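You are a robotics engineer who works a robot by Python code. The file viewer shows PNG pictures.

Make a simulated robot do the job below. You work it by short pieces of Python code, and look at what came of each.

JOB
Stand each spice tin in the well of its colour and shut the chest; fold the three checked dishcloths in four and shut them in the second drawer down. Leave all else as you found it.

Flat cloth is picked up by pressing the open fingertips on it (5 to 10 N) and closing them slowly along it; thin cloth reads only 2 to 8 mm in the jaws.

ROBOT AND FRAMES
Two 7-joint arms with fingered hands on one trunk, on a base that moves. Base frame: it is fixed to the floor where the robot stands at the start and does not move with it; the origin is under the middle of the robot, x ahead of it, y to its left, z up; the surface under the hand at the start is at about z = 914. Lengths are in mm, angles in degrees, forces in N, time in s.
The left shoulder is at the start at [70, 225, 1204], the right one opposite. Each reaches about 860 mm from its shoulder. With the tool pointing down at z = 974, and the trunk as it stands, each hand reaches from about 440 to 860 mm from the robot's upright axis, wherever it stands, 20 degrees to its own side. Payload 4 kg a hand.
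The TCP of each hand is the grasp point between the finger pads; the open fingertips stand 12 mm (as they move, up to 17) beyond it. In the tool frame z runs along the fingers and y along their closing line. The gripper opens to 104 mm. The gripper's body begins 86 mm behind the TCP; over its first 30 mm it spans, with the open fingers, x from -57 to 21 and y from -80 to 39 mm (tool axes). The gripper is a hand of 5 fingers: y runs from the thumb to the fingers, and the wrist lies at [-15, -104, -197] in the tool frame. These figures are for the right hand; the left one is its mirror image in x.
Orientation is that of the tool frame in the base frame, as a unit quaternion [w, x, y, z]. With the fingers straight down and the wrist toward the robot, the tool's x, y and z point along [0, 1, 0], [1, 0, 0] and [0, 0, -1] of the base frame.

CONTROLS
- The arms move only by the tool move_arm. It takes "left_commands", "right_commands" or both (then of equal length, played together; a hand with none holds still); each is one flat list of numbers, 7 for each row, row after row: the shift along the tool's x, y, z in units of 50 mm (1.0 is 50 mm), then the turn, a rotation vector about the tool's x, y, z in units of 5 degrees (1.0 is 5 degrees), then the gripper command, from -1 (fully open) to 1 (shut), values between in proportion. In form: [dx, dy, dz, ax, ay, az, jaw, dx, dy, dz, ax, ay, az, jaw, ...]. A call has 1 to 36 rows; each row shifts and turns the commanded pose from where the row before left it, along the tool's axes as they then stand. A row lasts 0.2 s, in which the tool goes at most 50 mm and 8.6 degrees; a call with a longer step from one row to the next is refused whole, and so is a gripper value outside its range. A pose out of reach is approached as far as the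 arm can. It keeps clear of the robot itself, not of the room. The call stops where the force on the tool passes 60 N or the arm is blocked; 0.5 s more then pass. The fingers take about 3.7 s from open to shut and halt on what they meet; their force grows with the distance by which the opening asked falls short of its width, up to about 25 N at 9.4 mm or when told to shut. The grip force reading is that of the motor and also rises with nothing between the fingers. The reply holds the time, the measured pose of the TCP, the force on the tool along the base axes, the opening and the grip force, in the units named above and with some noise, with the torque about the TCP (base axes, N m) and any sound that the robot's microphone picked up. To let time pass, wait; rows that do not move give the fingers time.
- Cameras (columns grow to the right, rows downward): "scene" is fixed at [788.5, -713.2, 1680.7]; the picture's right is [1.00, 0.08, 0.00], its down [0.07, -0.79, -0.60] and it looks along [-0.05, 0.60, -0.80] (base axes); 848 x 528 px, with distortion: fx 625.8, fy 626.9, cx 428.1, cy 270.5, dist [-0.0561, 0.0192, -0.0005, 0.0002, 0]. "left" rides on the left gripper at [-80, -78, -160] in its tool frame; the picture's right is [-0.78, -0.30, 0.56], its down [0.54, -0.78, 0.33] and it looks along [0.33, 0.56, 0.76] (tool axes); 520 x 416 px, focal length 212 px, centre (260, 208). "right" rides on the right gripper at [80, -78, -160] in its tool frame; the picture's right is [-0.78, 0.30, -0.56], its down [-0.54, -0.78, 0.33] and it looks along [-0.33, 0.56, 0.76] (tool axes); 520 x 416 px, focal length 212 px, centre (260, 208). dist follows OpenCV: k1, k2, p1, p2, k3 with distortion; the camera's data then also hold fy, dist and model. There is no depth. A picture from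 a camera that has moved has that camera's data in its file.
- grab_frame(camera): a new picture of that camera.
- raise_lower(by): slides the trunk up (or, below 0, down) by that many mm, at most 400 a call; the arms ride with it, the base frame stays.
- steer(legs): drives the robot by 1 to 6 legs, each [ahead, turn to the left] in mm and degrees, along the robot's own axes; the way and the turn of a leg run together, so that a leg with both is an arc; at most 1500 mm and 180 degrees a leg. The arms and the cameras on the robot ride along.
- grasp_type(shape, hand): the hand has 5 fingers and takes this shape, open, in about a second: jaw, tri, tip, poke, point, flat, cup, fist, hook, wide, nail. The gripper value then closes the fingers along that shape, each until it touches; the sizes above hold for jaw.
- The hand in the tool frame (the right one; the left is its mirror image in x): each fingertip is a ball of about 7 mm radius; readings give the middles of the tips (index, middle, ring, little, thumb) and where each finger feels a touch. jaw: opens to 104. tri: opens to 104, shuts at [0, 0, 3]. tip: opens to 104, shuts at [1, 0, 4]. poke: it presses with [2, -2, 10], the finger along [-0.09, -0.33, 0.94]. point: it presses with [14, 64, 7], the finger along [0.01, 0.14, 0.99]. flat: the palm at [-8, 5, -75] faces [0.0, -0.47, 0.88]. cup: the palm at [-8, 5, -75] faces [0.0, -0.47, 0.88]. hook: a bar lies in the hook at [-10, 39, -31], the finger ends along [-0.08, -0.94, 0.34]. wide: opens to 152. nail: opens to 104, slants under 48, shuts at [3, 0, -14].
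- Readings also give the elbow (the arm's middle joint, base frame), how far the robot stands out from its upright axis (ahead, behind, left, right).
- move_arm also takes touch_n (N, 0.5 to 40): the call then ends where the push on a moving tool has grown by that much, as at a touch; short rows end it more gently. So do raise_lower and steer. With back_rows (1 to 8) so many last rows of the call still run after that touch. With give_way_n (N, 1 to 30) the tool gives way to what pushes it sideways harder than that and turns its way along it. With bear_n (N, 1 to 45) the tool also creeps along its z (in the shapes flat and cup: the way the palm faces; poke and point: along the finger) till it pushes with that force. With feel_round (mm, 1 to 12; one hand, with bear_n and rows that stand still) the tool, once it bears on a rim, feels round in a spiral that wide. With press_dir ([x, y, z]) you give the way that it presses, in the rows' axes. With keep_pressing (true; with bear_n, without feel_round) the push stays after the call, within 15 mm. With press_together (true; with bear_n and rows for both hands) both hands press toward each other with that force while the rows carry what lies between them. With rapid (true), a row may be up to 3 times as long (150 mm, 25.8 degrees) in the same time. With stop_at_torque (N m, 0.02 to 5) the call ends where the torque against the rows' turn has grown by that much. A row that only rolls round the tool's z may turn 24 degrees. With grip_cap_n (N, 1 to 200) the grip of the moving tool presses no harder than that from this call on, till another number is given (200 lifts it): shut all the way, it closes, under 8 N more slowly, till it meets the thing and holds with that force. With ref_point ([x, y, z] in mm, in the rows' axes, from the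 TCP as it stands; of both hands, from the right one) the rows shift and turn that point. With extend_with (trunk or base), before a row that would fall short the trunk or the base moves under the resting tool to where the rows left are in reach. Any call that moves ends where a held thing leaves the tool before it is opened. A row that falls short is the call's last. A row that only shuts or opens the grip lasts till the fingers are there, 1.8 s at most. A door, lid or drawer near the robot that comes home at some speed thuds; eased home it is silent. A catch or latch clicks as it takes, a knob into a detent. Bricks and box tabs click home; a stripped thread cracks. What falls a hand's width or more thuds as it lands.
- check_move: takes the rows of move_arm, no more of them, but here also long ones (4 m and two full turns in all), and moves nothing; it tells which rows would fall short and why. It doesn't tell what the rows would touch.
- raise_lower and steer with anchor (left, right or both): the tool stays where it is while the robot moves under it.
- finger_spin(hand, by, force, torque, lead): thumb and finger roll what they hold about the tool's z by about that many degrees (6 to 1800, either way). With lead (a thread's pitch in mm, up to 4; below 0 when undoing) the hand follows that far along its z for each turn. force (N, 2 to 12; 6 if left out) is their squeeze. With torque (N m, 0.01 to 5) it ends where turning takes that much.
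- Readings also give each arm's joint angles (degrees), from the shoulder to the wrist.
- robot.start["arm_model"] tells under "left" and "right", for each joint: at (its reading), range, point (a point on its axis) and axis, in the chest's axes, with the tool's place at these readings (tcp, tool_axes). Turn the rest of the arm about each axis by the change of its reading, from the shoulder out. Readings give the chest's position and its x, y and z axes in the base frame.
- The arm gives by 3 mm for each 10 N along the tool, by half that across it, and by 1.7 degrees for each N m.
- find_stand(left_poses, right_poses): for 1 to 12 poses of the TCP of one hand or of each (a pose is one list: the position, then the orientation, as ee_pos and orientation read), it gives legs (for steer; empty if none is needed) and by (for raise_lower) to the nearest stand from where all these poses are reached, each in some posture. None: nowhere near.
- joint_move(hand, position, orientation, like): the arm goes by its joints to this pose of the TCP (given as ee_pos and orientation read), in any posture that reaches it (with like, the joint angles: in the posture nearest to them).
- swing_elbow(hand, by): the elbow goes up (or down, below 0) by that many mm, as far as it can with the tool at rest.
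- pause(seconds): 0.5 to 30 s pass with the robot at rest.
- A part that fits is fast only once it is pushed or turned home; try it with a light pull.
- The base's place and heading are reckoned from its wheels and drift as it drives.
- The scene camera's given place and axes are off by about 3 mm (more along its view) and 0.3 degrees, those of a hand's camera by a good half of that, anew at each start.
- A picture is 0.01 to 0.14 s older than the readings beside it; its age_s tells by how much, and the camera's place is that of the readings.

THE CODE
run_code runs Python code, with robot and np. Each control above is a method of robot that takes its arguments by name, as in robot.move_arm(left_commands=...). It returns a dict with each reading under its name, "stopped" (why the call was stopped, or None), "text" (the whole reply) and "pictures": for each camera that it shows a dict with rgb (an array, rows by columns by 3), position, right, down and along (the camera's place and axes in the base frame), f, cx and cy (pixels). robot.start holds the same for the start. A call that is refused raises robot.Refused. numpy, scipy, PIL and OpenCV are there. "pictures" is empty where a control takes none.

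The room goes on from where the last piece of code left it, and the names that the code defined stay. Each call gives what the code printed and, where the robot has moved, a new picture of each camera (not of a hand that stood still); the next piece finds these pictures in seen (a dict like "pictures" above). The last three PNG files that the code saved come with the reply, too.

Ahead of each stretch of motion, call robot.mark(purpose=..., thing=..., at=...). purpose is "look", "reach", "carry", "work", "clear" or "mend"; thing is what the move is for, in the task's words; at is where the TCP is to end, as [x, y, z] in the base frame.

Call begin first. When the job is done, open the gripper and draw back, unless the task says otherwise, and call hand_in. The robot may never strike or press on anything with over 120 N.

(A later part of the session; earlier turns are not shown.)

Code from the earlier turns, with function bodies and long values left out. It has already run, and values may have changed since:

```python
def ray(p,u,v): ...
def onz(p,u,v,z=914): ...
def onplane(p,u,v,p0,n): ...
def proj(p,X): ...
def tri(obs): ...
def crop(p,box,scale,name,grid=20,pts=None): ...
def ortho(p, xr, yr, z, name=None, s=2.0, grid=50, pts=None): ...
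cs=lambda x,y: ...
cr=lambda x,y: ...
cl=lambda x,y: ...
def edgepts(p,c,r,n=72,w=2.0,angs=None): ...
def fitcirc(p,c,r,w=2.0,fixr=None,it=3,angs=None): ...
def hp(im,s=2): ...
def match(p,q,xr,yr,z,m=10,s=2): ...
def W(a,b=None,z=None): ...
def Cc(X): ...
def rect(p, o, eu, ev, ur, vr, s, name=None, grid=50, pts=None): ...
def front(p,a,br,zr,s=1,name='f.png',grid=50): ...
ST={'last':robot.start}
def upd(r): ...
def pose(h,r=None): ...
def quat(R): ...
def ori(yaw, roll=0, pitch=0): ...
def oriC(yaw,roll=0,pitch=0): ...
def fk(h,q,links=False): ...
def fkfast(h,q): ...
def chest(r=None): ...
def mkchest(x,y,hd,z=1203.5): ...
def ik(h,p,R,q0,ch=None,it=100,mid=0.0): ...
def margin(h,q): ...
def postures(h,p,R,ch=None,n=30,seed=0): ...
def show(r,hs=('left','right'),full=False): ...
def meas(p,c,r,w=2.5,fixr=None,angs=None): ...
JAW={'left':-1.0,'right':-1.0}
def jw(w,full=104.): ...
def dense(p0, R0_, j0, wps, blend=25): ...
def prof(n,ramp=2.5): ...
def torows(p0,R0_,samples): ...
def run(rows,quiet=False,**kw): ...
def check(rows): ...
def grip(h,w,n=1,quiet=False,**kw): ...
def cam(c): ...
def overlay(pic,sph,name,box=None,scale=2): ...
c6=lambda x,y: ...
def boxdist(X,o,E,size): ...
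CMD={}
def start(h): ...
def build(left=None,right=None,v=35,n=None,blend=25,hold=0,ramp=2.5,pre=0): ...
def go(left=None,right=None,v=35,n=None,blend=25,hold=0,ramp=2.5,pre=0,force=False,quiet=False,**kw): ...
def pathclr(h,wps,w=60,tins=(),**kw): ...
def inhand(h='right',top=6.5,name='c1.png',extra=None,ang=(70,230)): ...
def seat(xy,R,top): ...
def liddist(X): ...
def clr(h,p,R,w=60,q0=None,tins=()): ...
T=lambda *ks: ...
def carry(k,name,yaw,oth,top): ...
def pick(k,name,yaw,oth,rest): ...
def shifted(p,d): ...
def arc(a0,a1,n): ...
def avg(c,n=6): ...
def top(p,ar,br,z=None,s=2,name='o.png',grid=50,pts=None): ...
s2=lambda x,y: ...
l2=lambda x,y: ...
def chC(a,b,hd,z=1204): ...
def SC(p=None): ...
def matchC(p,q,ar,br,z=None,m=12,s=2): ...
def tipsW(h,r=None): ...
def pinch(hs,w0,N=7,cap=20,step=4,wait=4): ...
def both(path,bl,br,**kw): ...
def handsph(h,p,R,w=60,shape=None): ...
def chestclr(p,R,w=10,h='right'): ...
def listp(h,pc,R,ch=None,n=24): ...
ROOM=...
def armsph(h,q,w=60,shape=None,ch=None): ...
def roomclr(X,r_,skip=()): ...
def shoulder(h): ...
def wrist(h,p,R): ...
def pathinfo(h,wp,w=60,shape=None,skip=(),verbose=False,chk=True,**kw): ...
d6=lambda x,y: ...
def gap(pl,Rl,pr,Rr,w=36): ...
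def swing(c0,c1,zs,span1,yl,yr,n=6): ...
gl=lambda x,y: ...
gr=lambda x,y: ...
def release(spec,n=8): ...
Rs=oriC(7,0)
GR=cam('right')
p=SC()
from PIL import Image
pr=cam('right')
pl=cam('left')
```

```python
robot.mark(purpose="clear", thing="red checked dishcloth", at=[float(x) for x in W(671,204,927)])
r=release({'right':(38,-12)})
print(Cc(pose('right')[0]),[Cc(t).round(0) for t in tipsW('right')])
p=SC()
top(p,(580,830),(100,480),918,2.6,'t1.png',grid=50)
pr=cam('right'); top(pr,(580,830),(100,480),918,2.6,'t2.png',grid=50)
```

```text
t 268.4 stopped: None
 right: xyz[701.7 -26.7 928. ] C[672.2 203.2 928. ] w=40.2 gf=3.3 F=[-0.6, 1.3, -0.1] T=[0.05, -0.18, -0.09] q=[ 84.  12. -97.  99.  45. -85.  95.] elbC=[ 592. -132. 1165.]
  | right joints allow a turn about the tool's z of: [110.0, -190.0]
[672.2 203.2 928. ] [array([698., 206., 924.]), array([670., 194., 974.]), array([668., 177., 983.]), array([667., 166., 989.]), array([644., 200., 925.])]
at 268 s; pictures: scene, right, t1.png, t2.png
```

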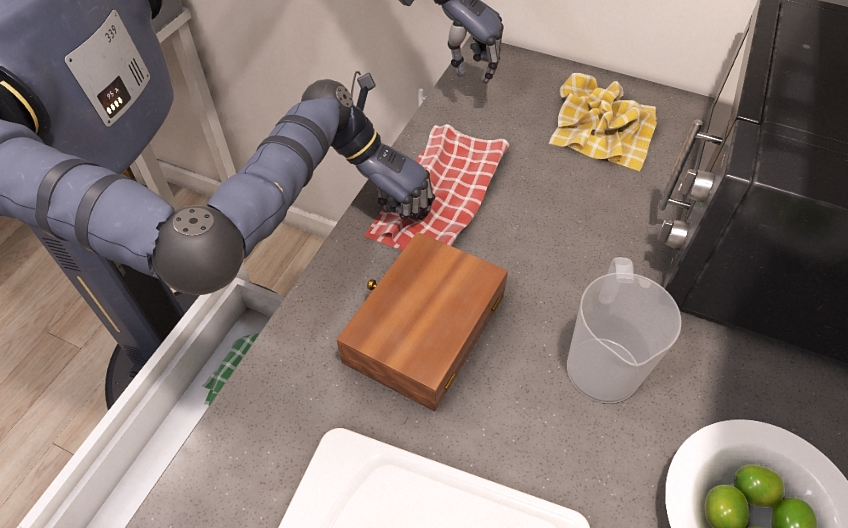

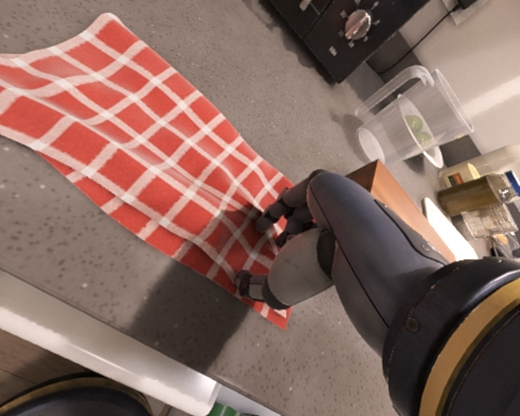

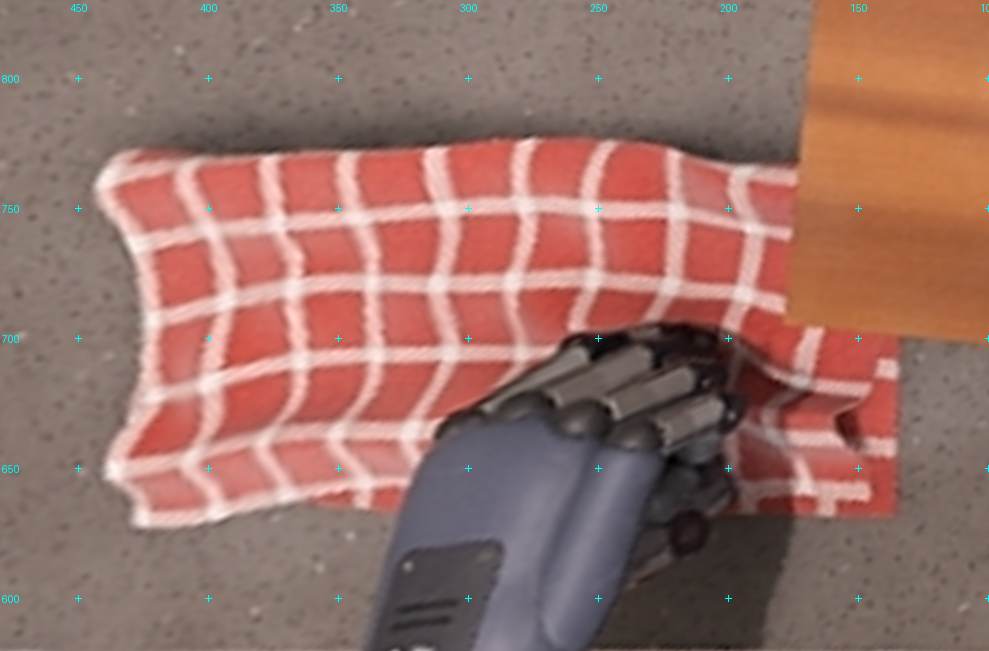

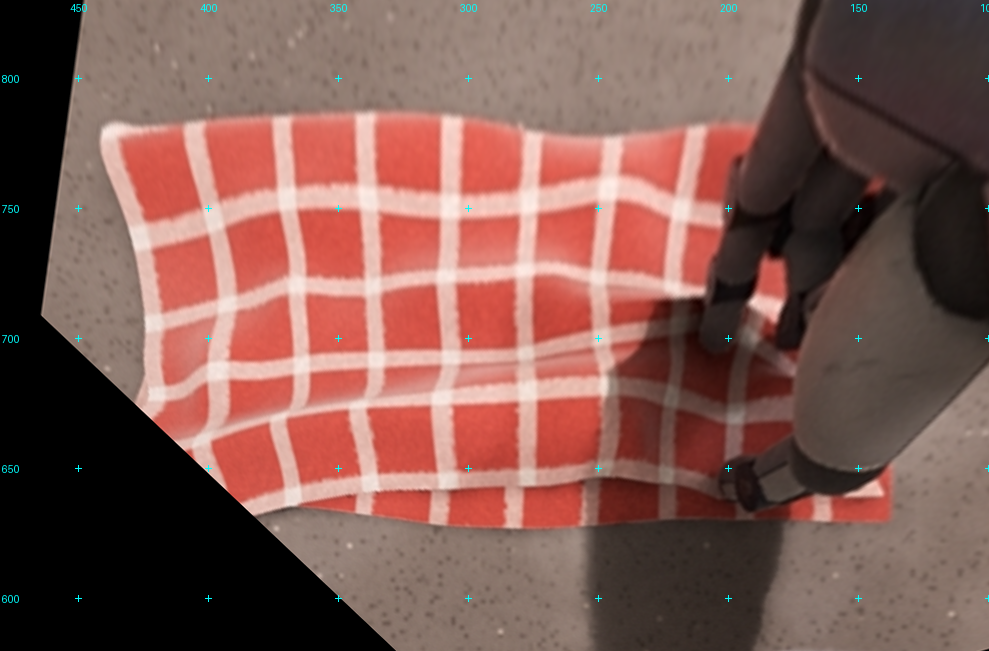

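```python
wp=[(W(672,204,962),oriC(10),jw(40)),(W(690,250,985),oriC(50),jw(44)),(W(706,285,975),oriC(90),jw(46)),(W(706,285,950),oriC(90),jw(46))]
print(pathinfo('right',wp,w=46,shape='tip',v=30,blend=20))
print([chestclr(x[0],x[1],46) for x in wp])
print(ROOM.keys() if isinstance(ROOM,dict) else ROOM)
```

```text
(19, 442, 562, {'counter': 11, 'cab': 26, 'fridge': 64, 'handles': 251, 'front2': 340, 'bar2': 448, 'sideL': 240, 'sideR': 484, 'inner': 356, 'chest': 40}, True)
[(49.1, 21), (96.7, 24), (101.7, 12), (94.5, 11)]
dict_keys(['counter', 'cab', 'fridge', 'handles', 'front2', 'bar2', 'sideL', 'sideR', 'inner'])
at 268 s; pictures: scene
```

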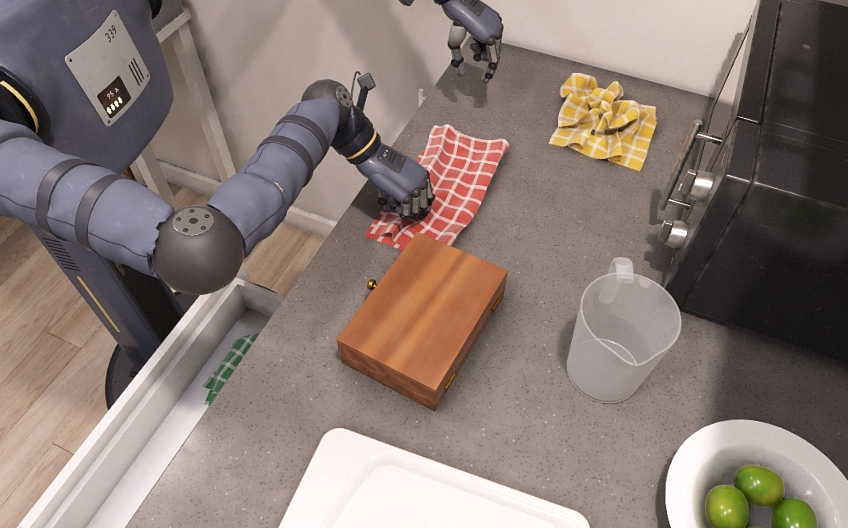

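```python
robot.mark(purpose="reach", thing="red checked dishcloth", at=[float(x) for x in W(706,285,932)])
wp=[(W(672,204,962),oriC(10),jw(40)),(W(690,250,985),oriC(50),jw(44)),(W(706,285,975),oriC(90),jw(46)),(W(706,285,955),oriC(90),jw(46))]
r=go(right=wp,v=30,blend=20)
p=SC()
tp=[Cc(t).round(0) for t in tipsW('right')]; print(tp)
top(p,(580,830),(100,480),918,2.6,'t1.png',grid=50)
pr=cam('right'); top(pr,(580,830),(100,480),918,2.6,'t2.png',grid=50)
pl=cam('left'); top(pl,(580,830),(100,480),918,2.6,'t3.png',grid=50)
```

```text
t 272.6 stopped: None
 right: xyz[760.4  39.7 954.4] C[706.  285.1 954.4] w=45.5 gf=0.1 F=[-1.2, -1.4, -1.1] T=[0.41, -0.12, -0.05] q=[ 80.   6. -84.  65.  95. -56. -26.] elbC=[ 588. -100. 1153.]
  | right joints allow a turn about the tool's z of: [130.0, -40.0]
[array([705., 315., 950.]), array([ 715.,  280., 1000.]), array([ 732.,  278., 1009.]), array([ 742.,  277., 1016.]), array([706., 254., 951.])]
at 273 s; pictures: scene, right, t1.png, t2.png, t3.png
```

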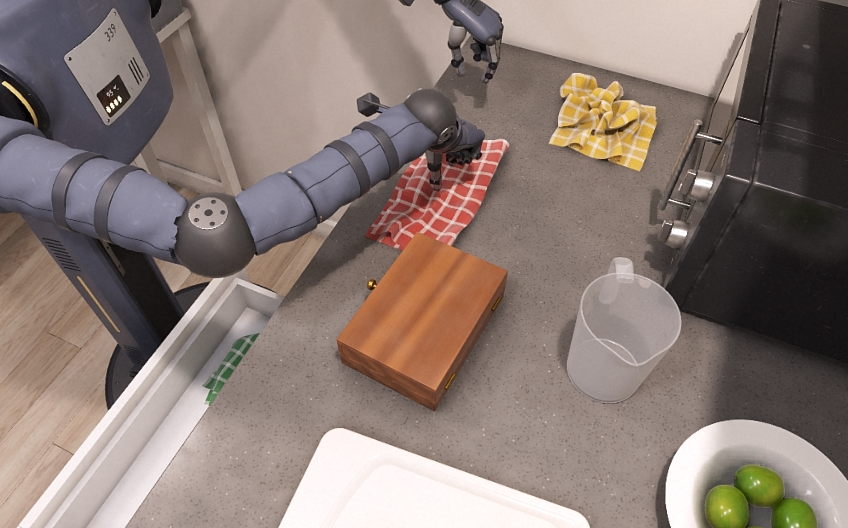

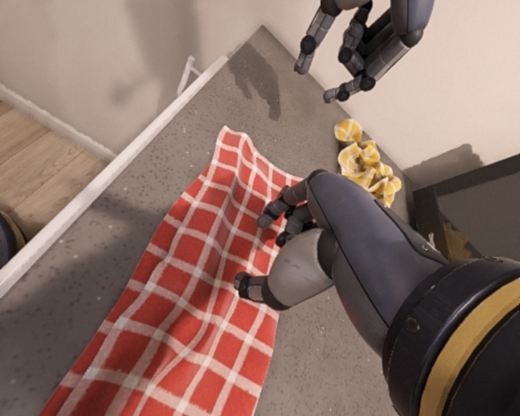

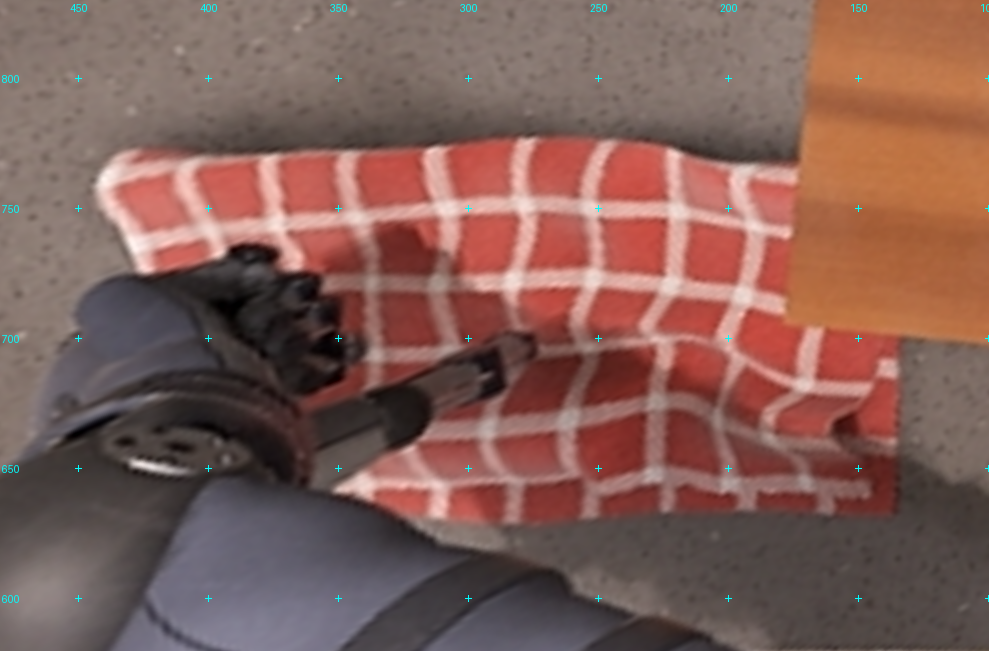

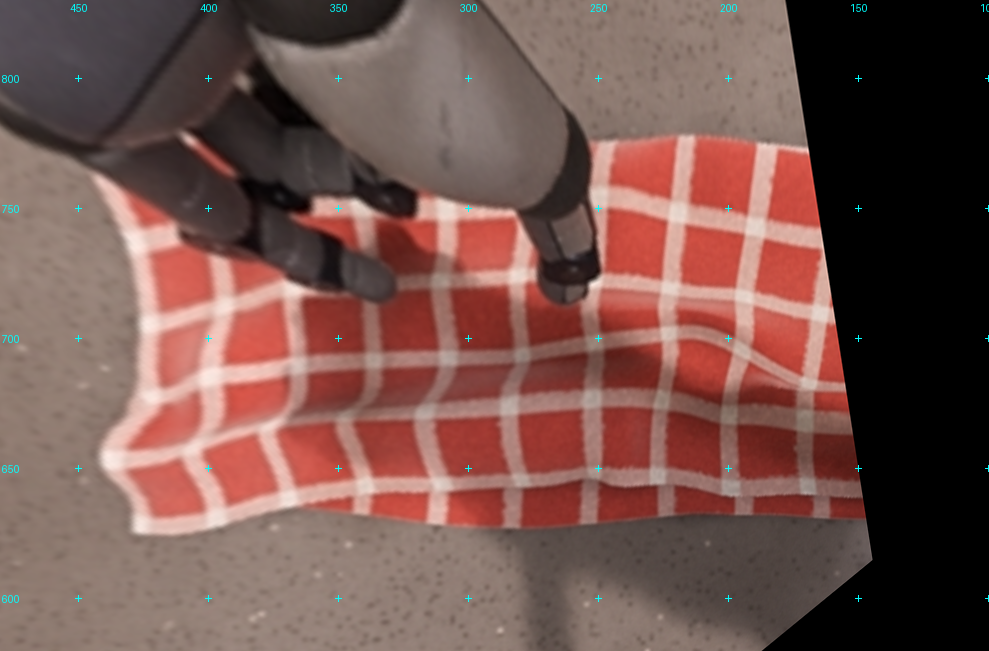

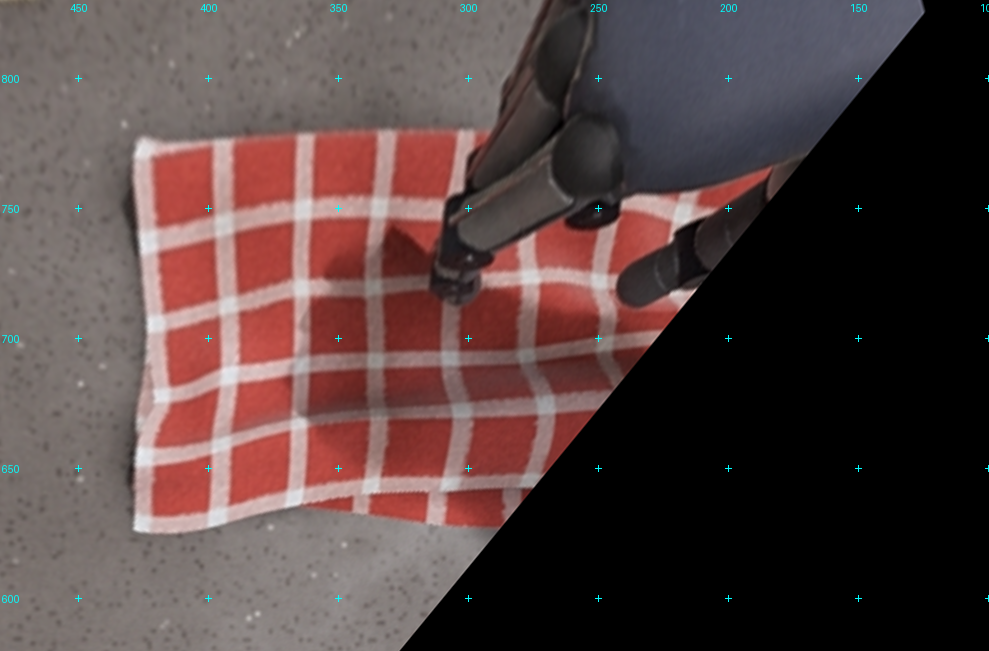

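```python
r=go(right=[(W(706,282,932),None,None)],v=14,quiet=True)
robot.mark(purpose="work", thing="red checked dishcloth", at=[float(x) for x in W(706,282,927)])
r=pinch(['right'],46,N=8,step=5,wait=3)
pr=cam('right'); pl=cam('left')
Image.fromarray(pr['rgb']).resize((1040,832),Image.LANCZOS).save('r.png')
Image.fromarray(pl['rgb']).resize((1040,832),Image.LANCZOS).save('l.png')
```

```text
t 279.3 stopped: None
 right: xyz[758.5  39.4 927.5] C[704.3 284.2 927.5] w=0.0 gf=20.0 F=[-1.5, 0.4, 7.0] T=[0.34, -0.2, -0.14] q=[ 77.   6. -84.  64.  93. -54. -28.] elbC=[ 585. -101. 1136.]
  | left_mean force: [-1.62, 0.22, -0.88]
  | right_mean force: [-1.5, -0.55, 7.25]
  | right joints allow a turn about the tool's z of: [130.0, -40.0]
at 279 s; pictures: scene, right, r.png, l.png
```

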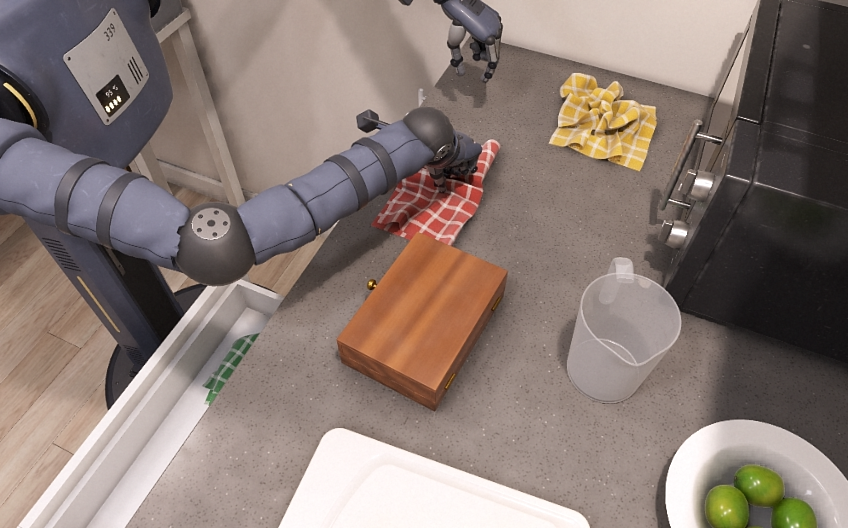

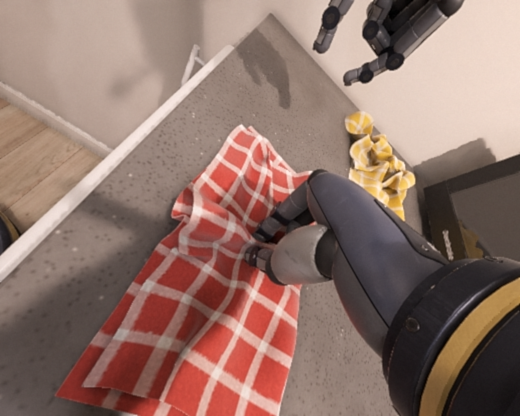

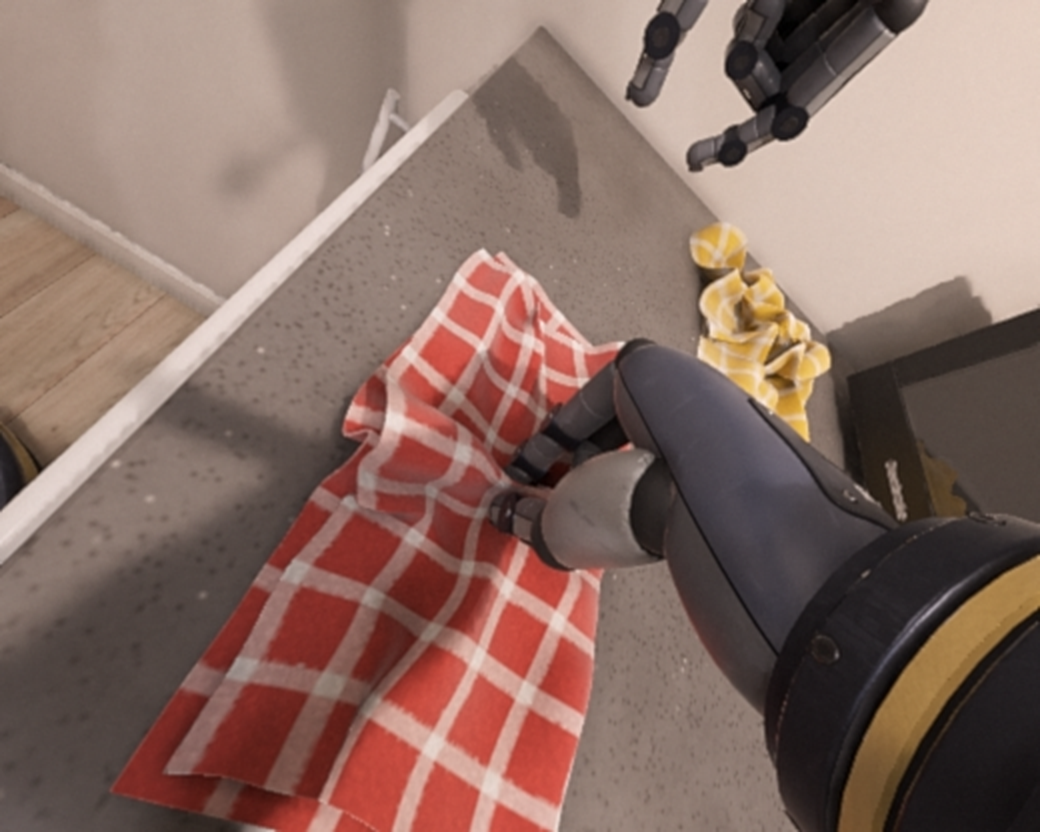

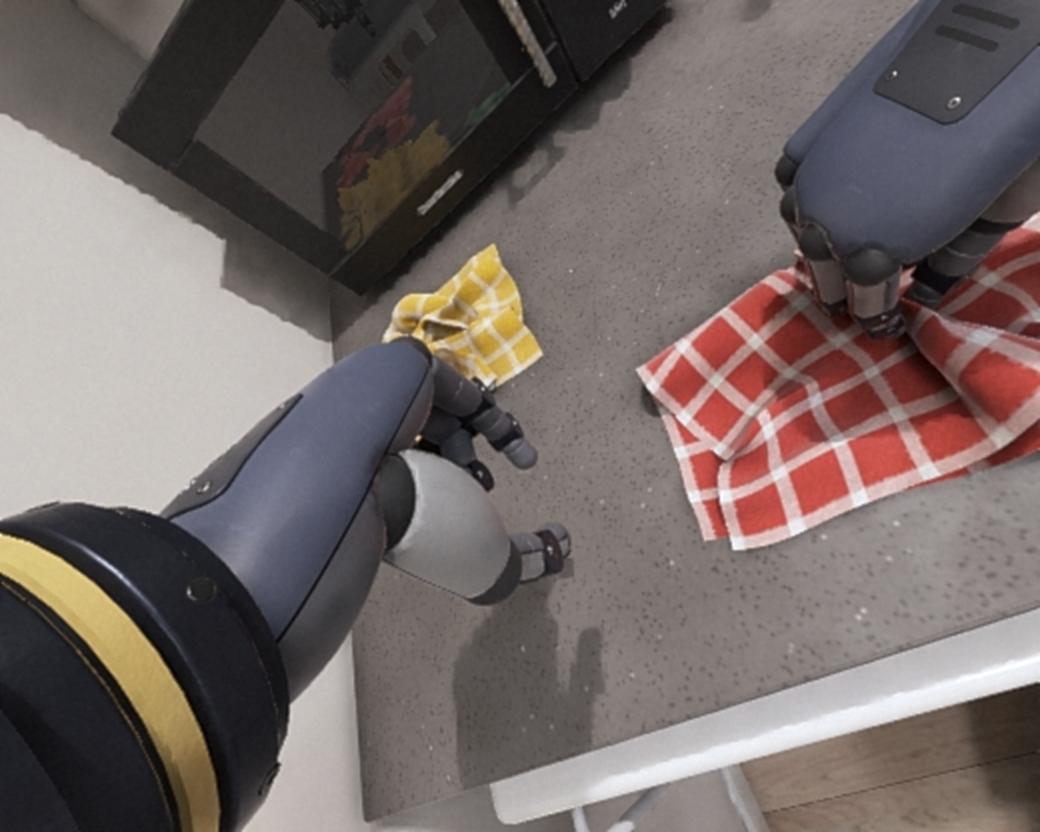

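```python
robot.mark(purpose="work", thing="red checked dishcloth", at=[float(x) for x in W(704,284,1090)])
r=go(right=[(W(704,284,968),None,None)],v=14)
pr=cam('right'); pl=cam('left'); p=SC()
Image.fromarray(pr['rgb']).resize((1040,832),Image.LANCZOS).save('r.png')
Image.fromarray(pl['rgb']).resize((1040,832),Image.LANCZOS).save('l.png')
Image.fromarray(p['rgb'][90:290,330:560]).resize((1150,1000),Image.LANCZOS).save('s.png')
```

```text
t 280.7 stopped: None
 right: xyz[758.7  36.6 962. ] C[705.4 281.6 962. ] w=0.0 gf=19.8 F=[-1.3, -0.2, -1.6] T=[0.13, -0.16, -0.27] q=[ 80.   7. -82.  66.  94. -58. -26.] elbC=[ 588. -105. 1152.]
  | right joints allow a turn about the tool's z of: [130.0, -40.0]
at 281 s; pictures: scene, right, r.png, l.png, s.png
```

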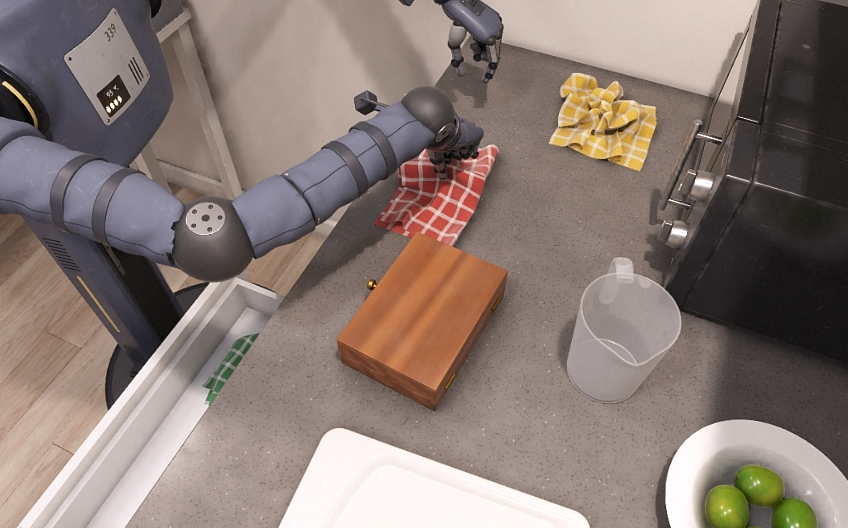

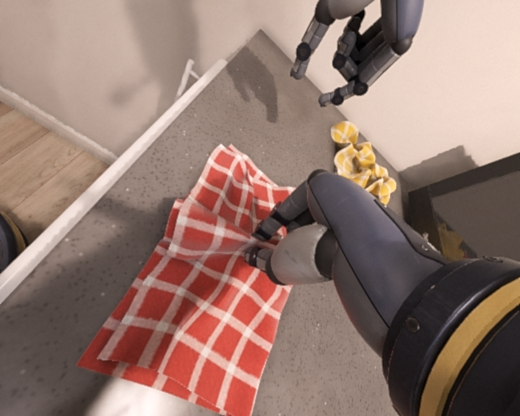

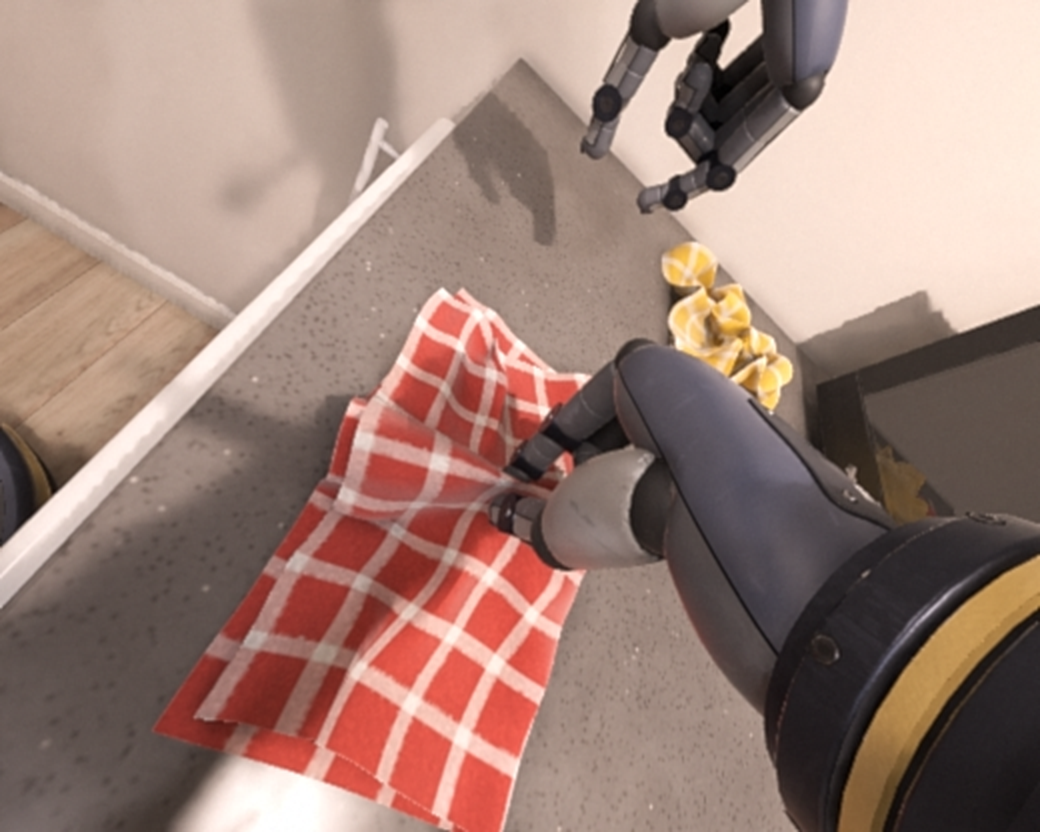

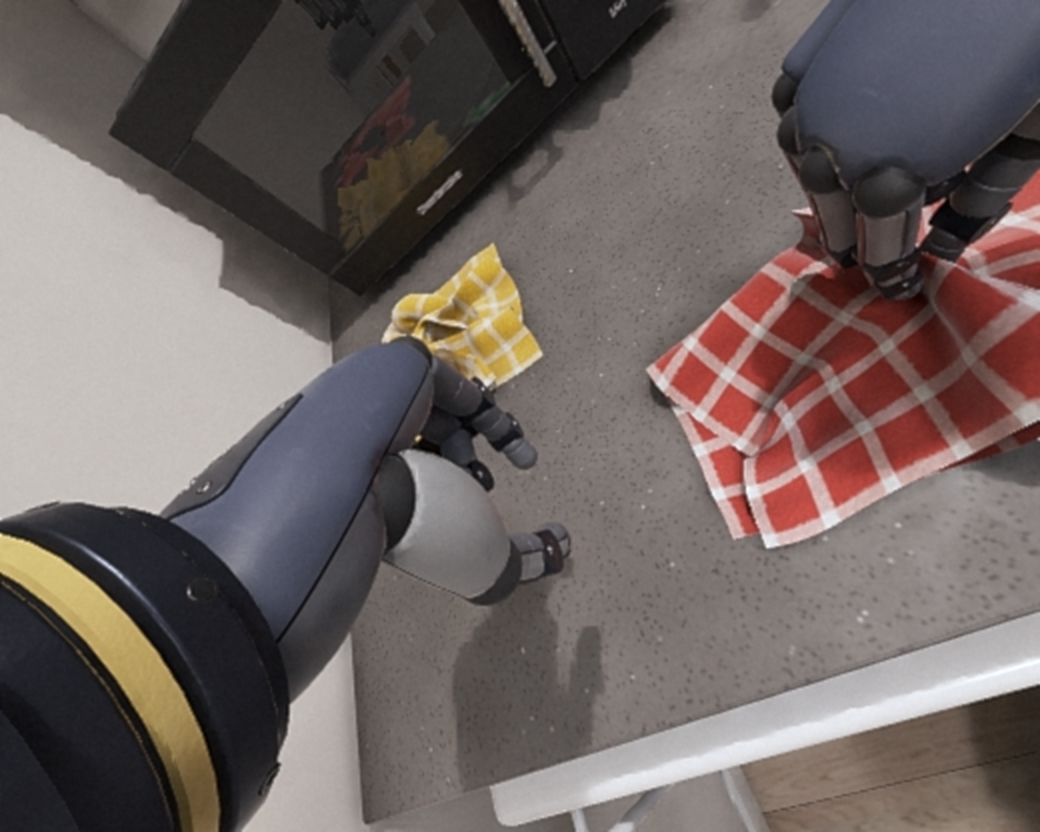

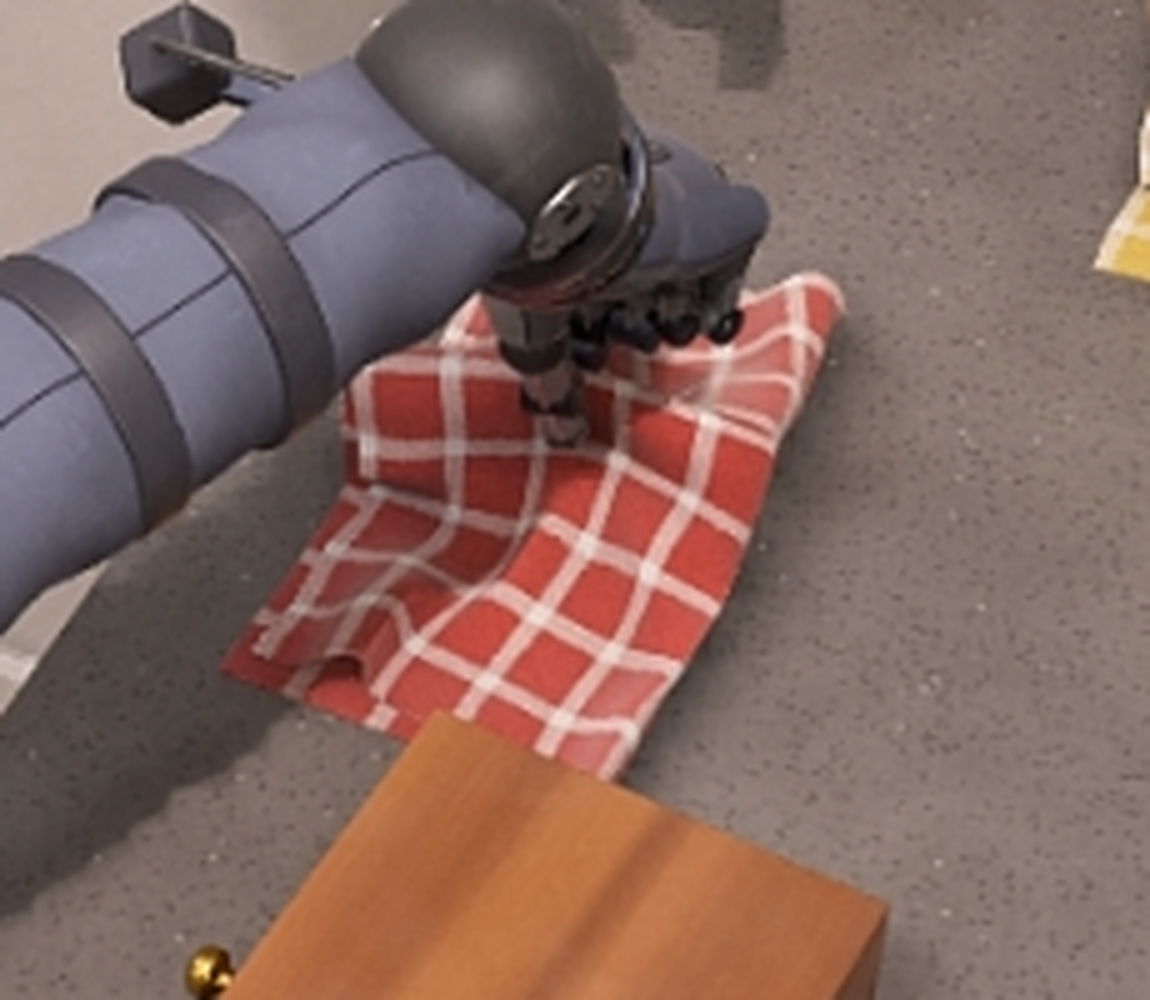

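```python
top(p,(580,830),(100,480),916,2.6,'t1.png',grid=50)
top(pr,(580,830),(100,480),916,2.6,'t2.png',grid=50)
top(pl,(580,830),(100,480),916,2.6,'t3.png',grid=50)
print(ST['last'].keys())
for k in ST['last']:
    if 'touch' in k or 'tip' in k: print(k, ST['last'][k])
```

```text
dict_keys(['stopped', 'text', 'time_s', 'left_ee_pos', 'left_orientation', 'left_contact_force', 'left_wrist_torque', 'left_grip_width', 'left_grip_force', 'left_shape', 'left_fingertips', 'left_joint angles', 'left_elbow', 'right_ee_pos', 'right_orientation', 'right_contact_force', 'right_wrist_torque', 'right_grip_width', 'right_grip_force', 'right_shape', 'right_fingertips', 'right_joint angles', 'right_elbow', "right joints allow a turn about the tool's z of", 'trunk travel left (down, up)', 'robot x, y, heading', 'stands out', 'chest position', 'chest axes', 'pictures'])
left_fingertips [[-0.1, 20.1, 4.0], [9.2, -3.9, -46.9], [24.9, -6.6, -55.0], [36.4, -7.4, -61.0], [-0.1, -23.6, 2.7]]
right_fingertips [[0.7, 8.5, 5.4], [-9.0, -1.6, -60.0], [-24.6, -3.6, -66.3], [-37.2, -4.8, -71.4], [-1.0, -6.2, 2.7]]
at 281 s; pictures: t1.png, t2.png, t3.png
```

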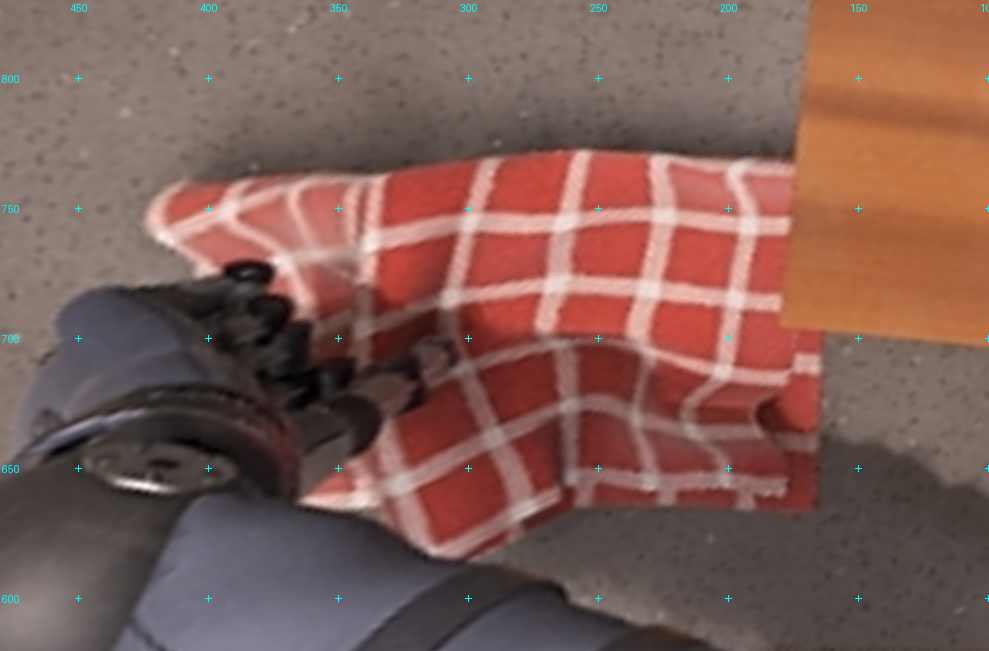

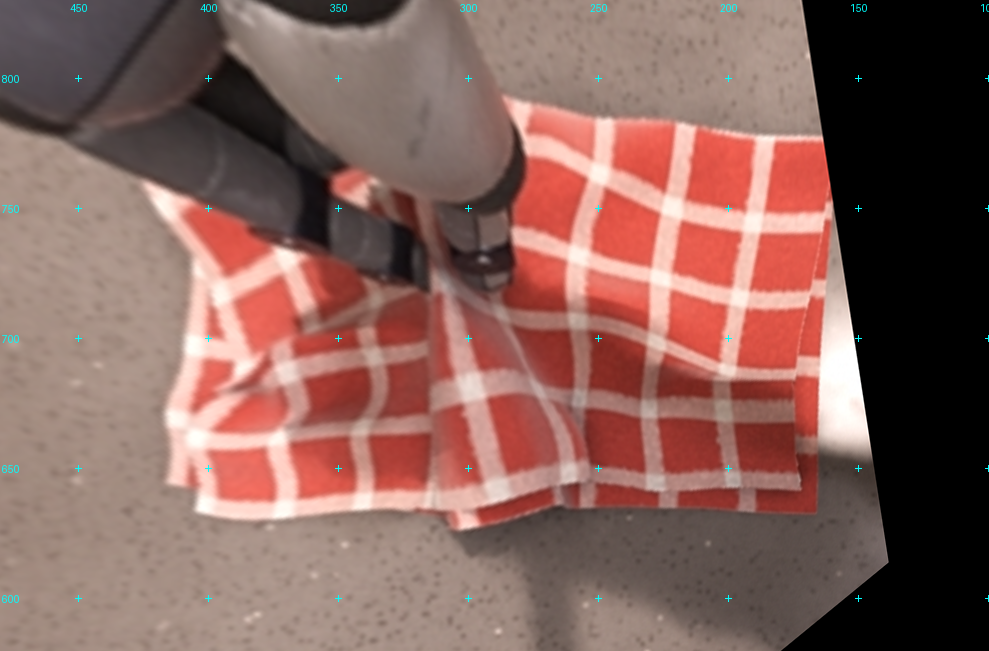

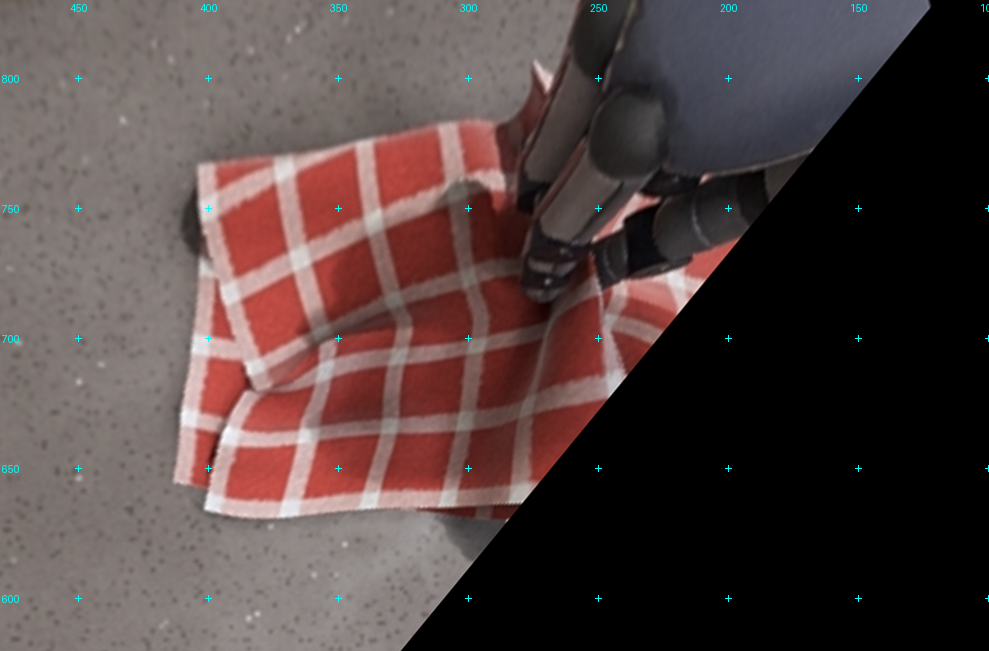

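```python
r=go(right=[(W(704,284,1092),None,None)],v=22)
pr=cam('right'); pl=cam('left'); p=SC()
Image.fromarray(pl['rgb']).resize((1040,832),Image.LANCZOS).save('l.png')
Image.fromarray(p['rgb'][40:290,330:560]).resize((920,1000),Image.LANCZOS).save('s.png')
```

```text
t 282.7 stopped: None
 right: xyz[ 758.9   40.1 1092.6] C[ 704.5  285.  1092.6] w=0.0 gf=19.7 F=[-0.6, 0.6, -2.7] T=[0.19, -0.18, -0.12] q=[ 92.   6. -76.  64.  99. -68. -22.] elbC=[ 591.  -96. 1221.]
  | right joints allow a turn about the tool's z of: [130.0, -40.0]
at 284 s; pictures: scene, right, l.png, s.png
```

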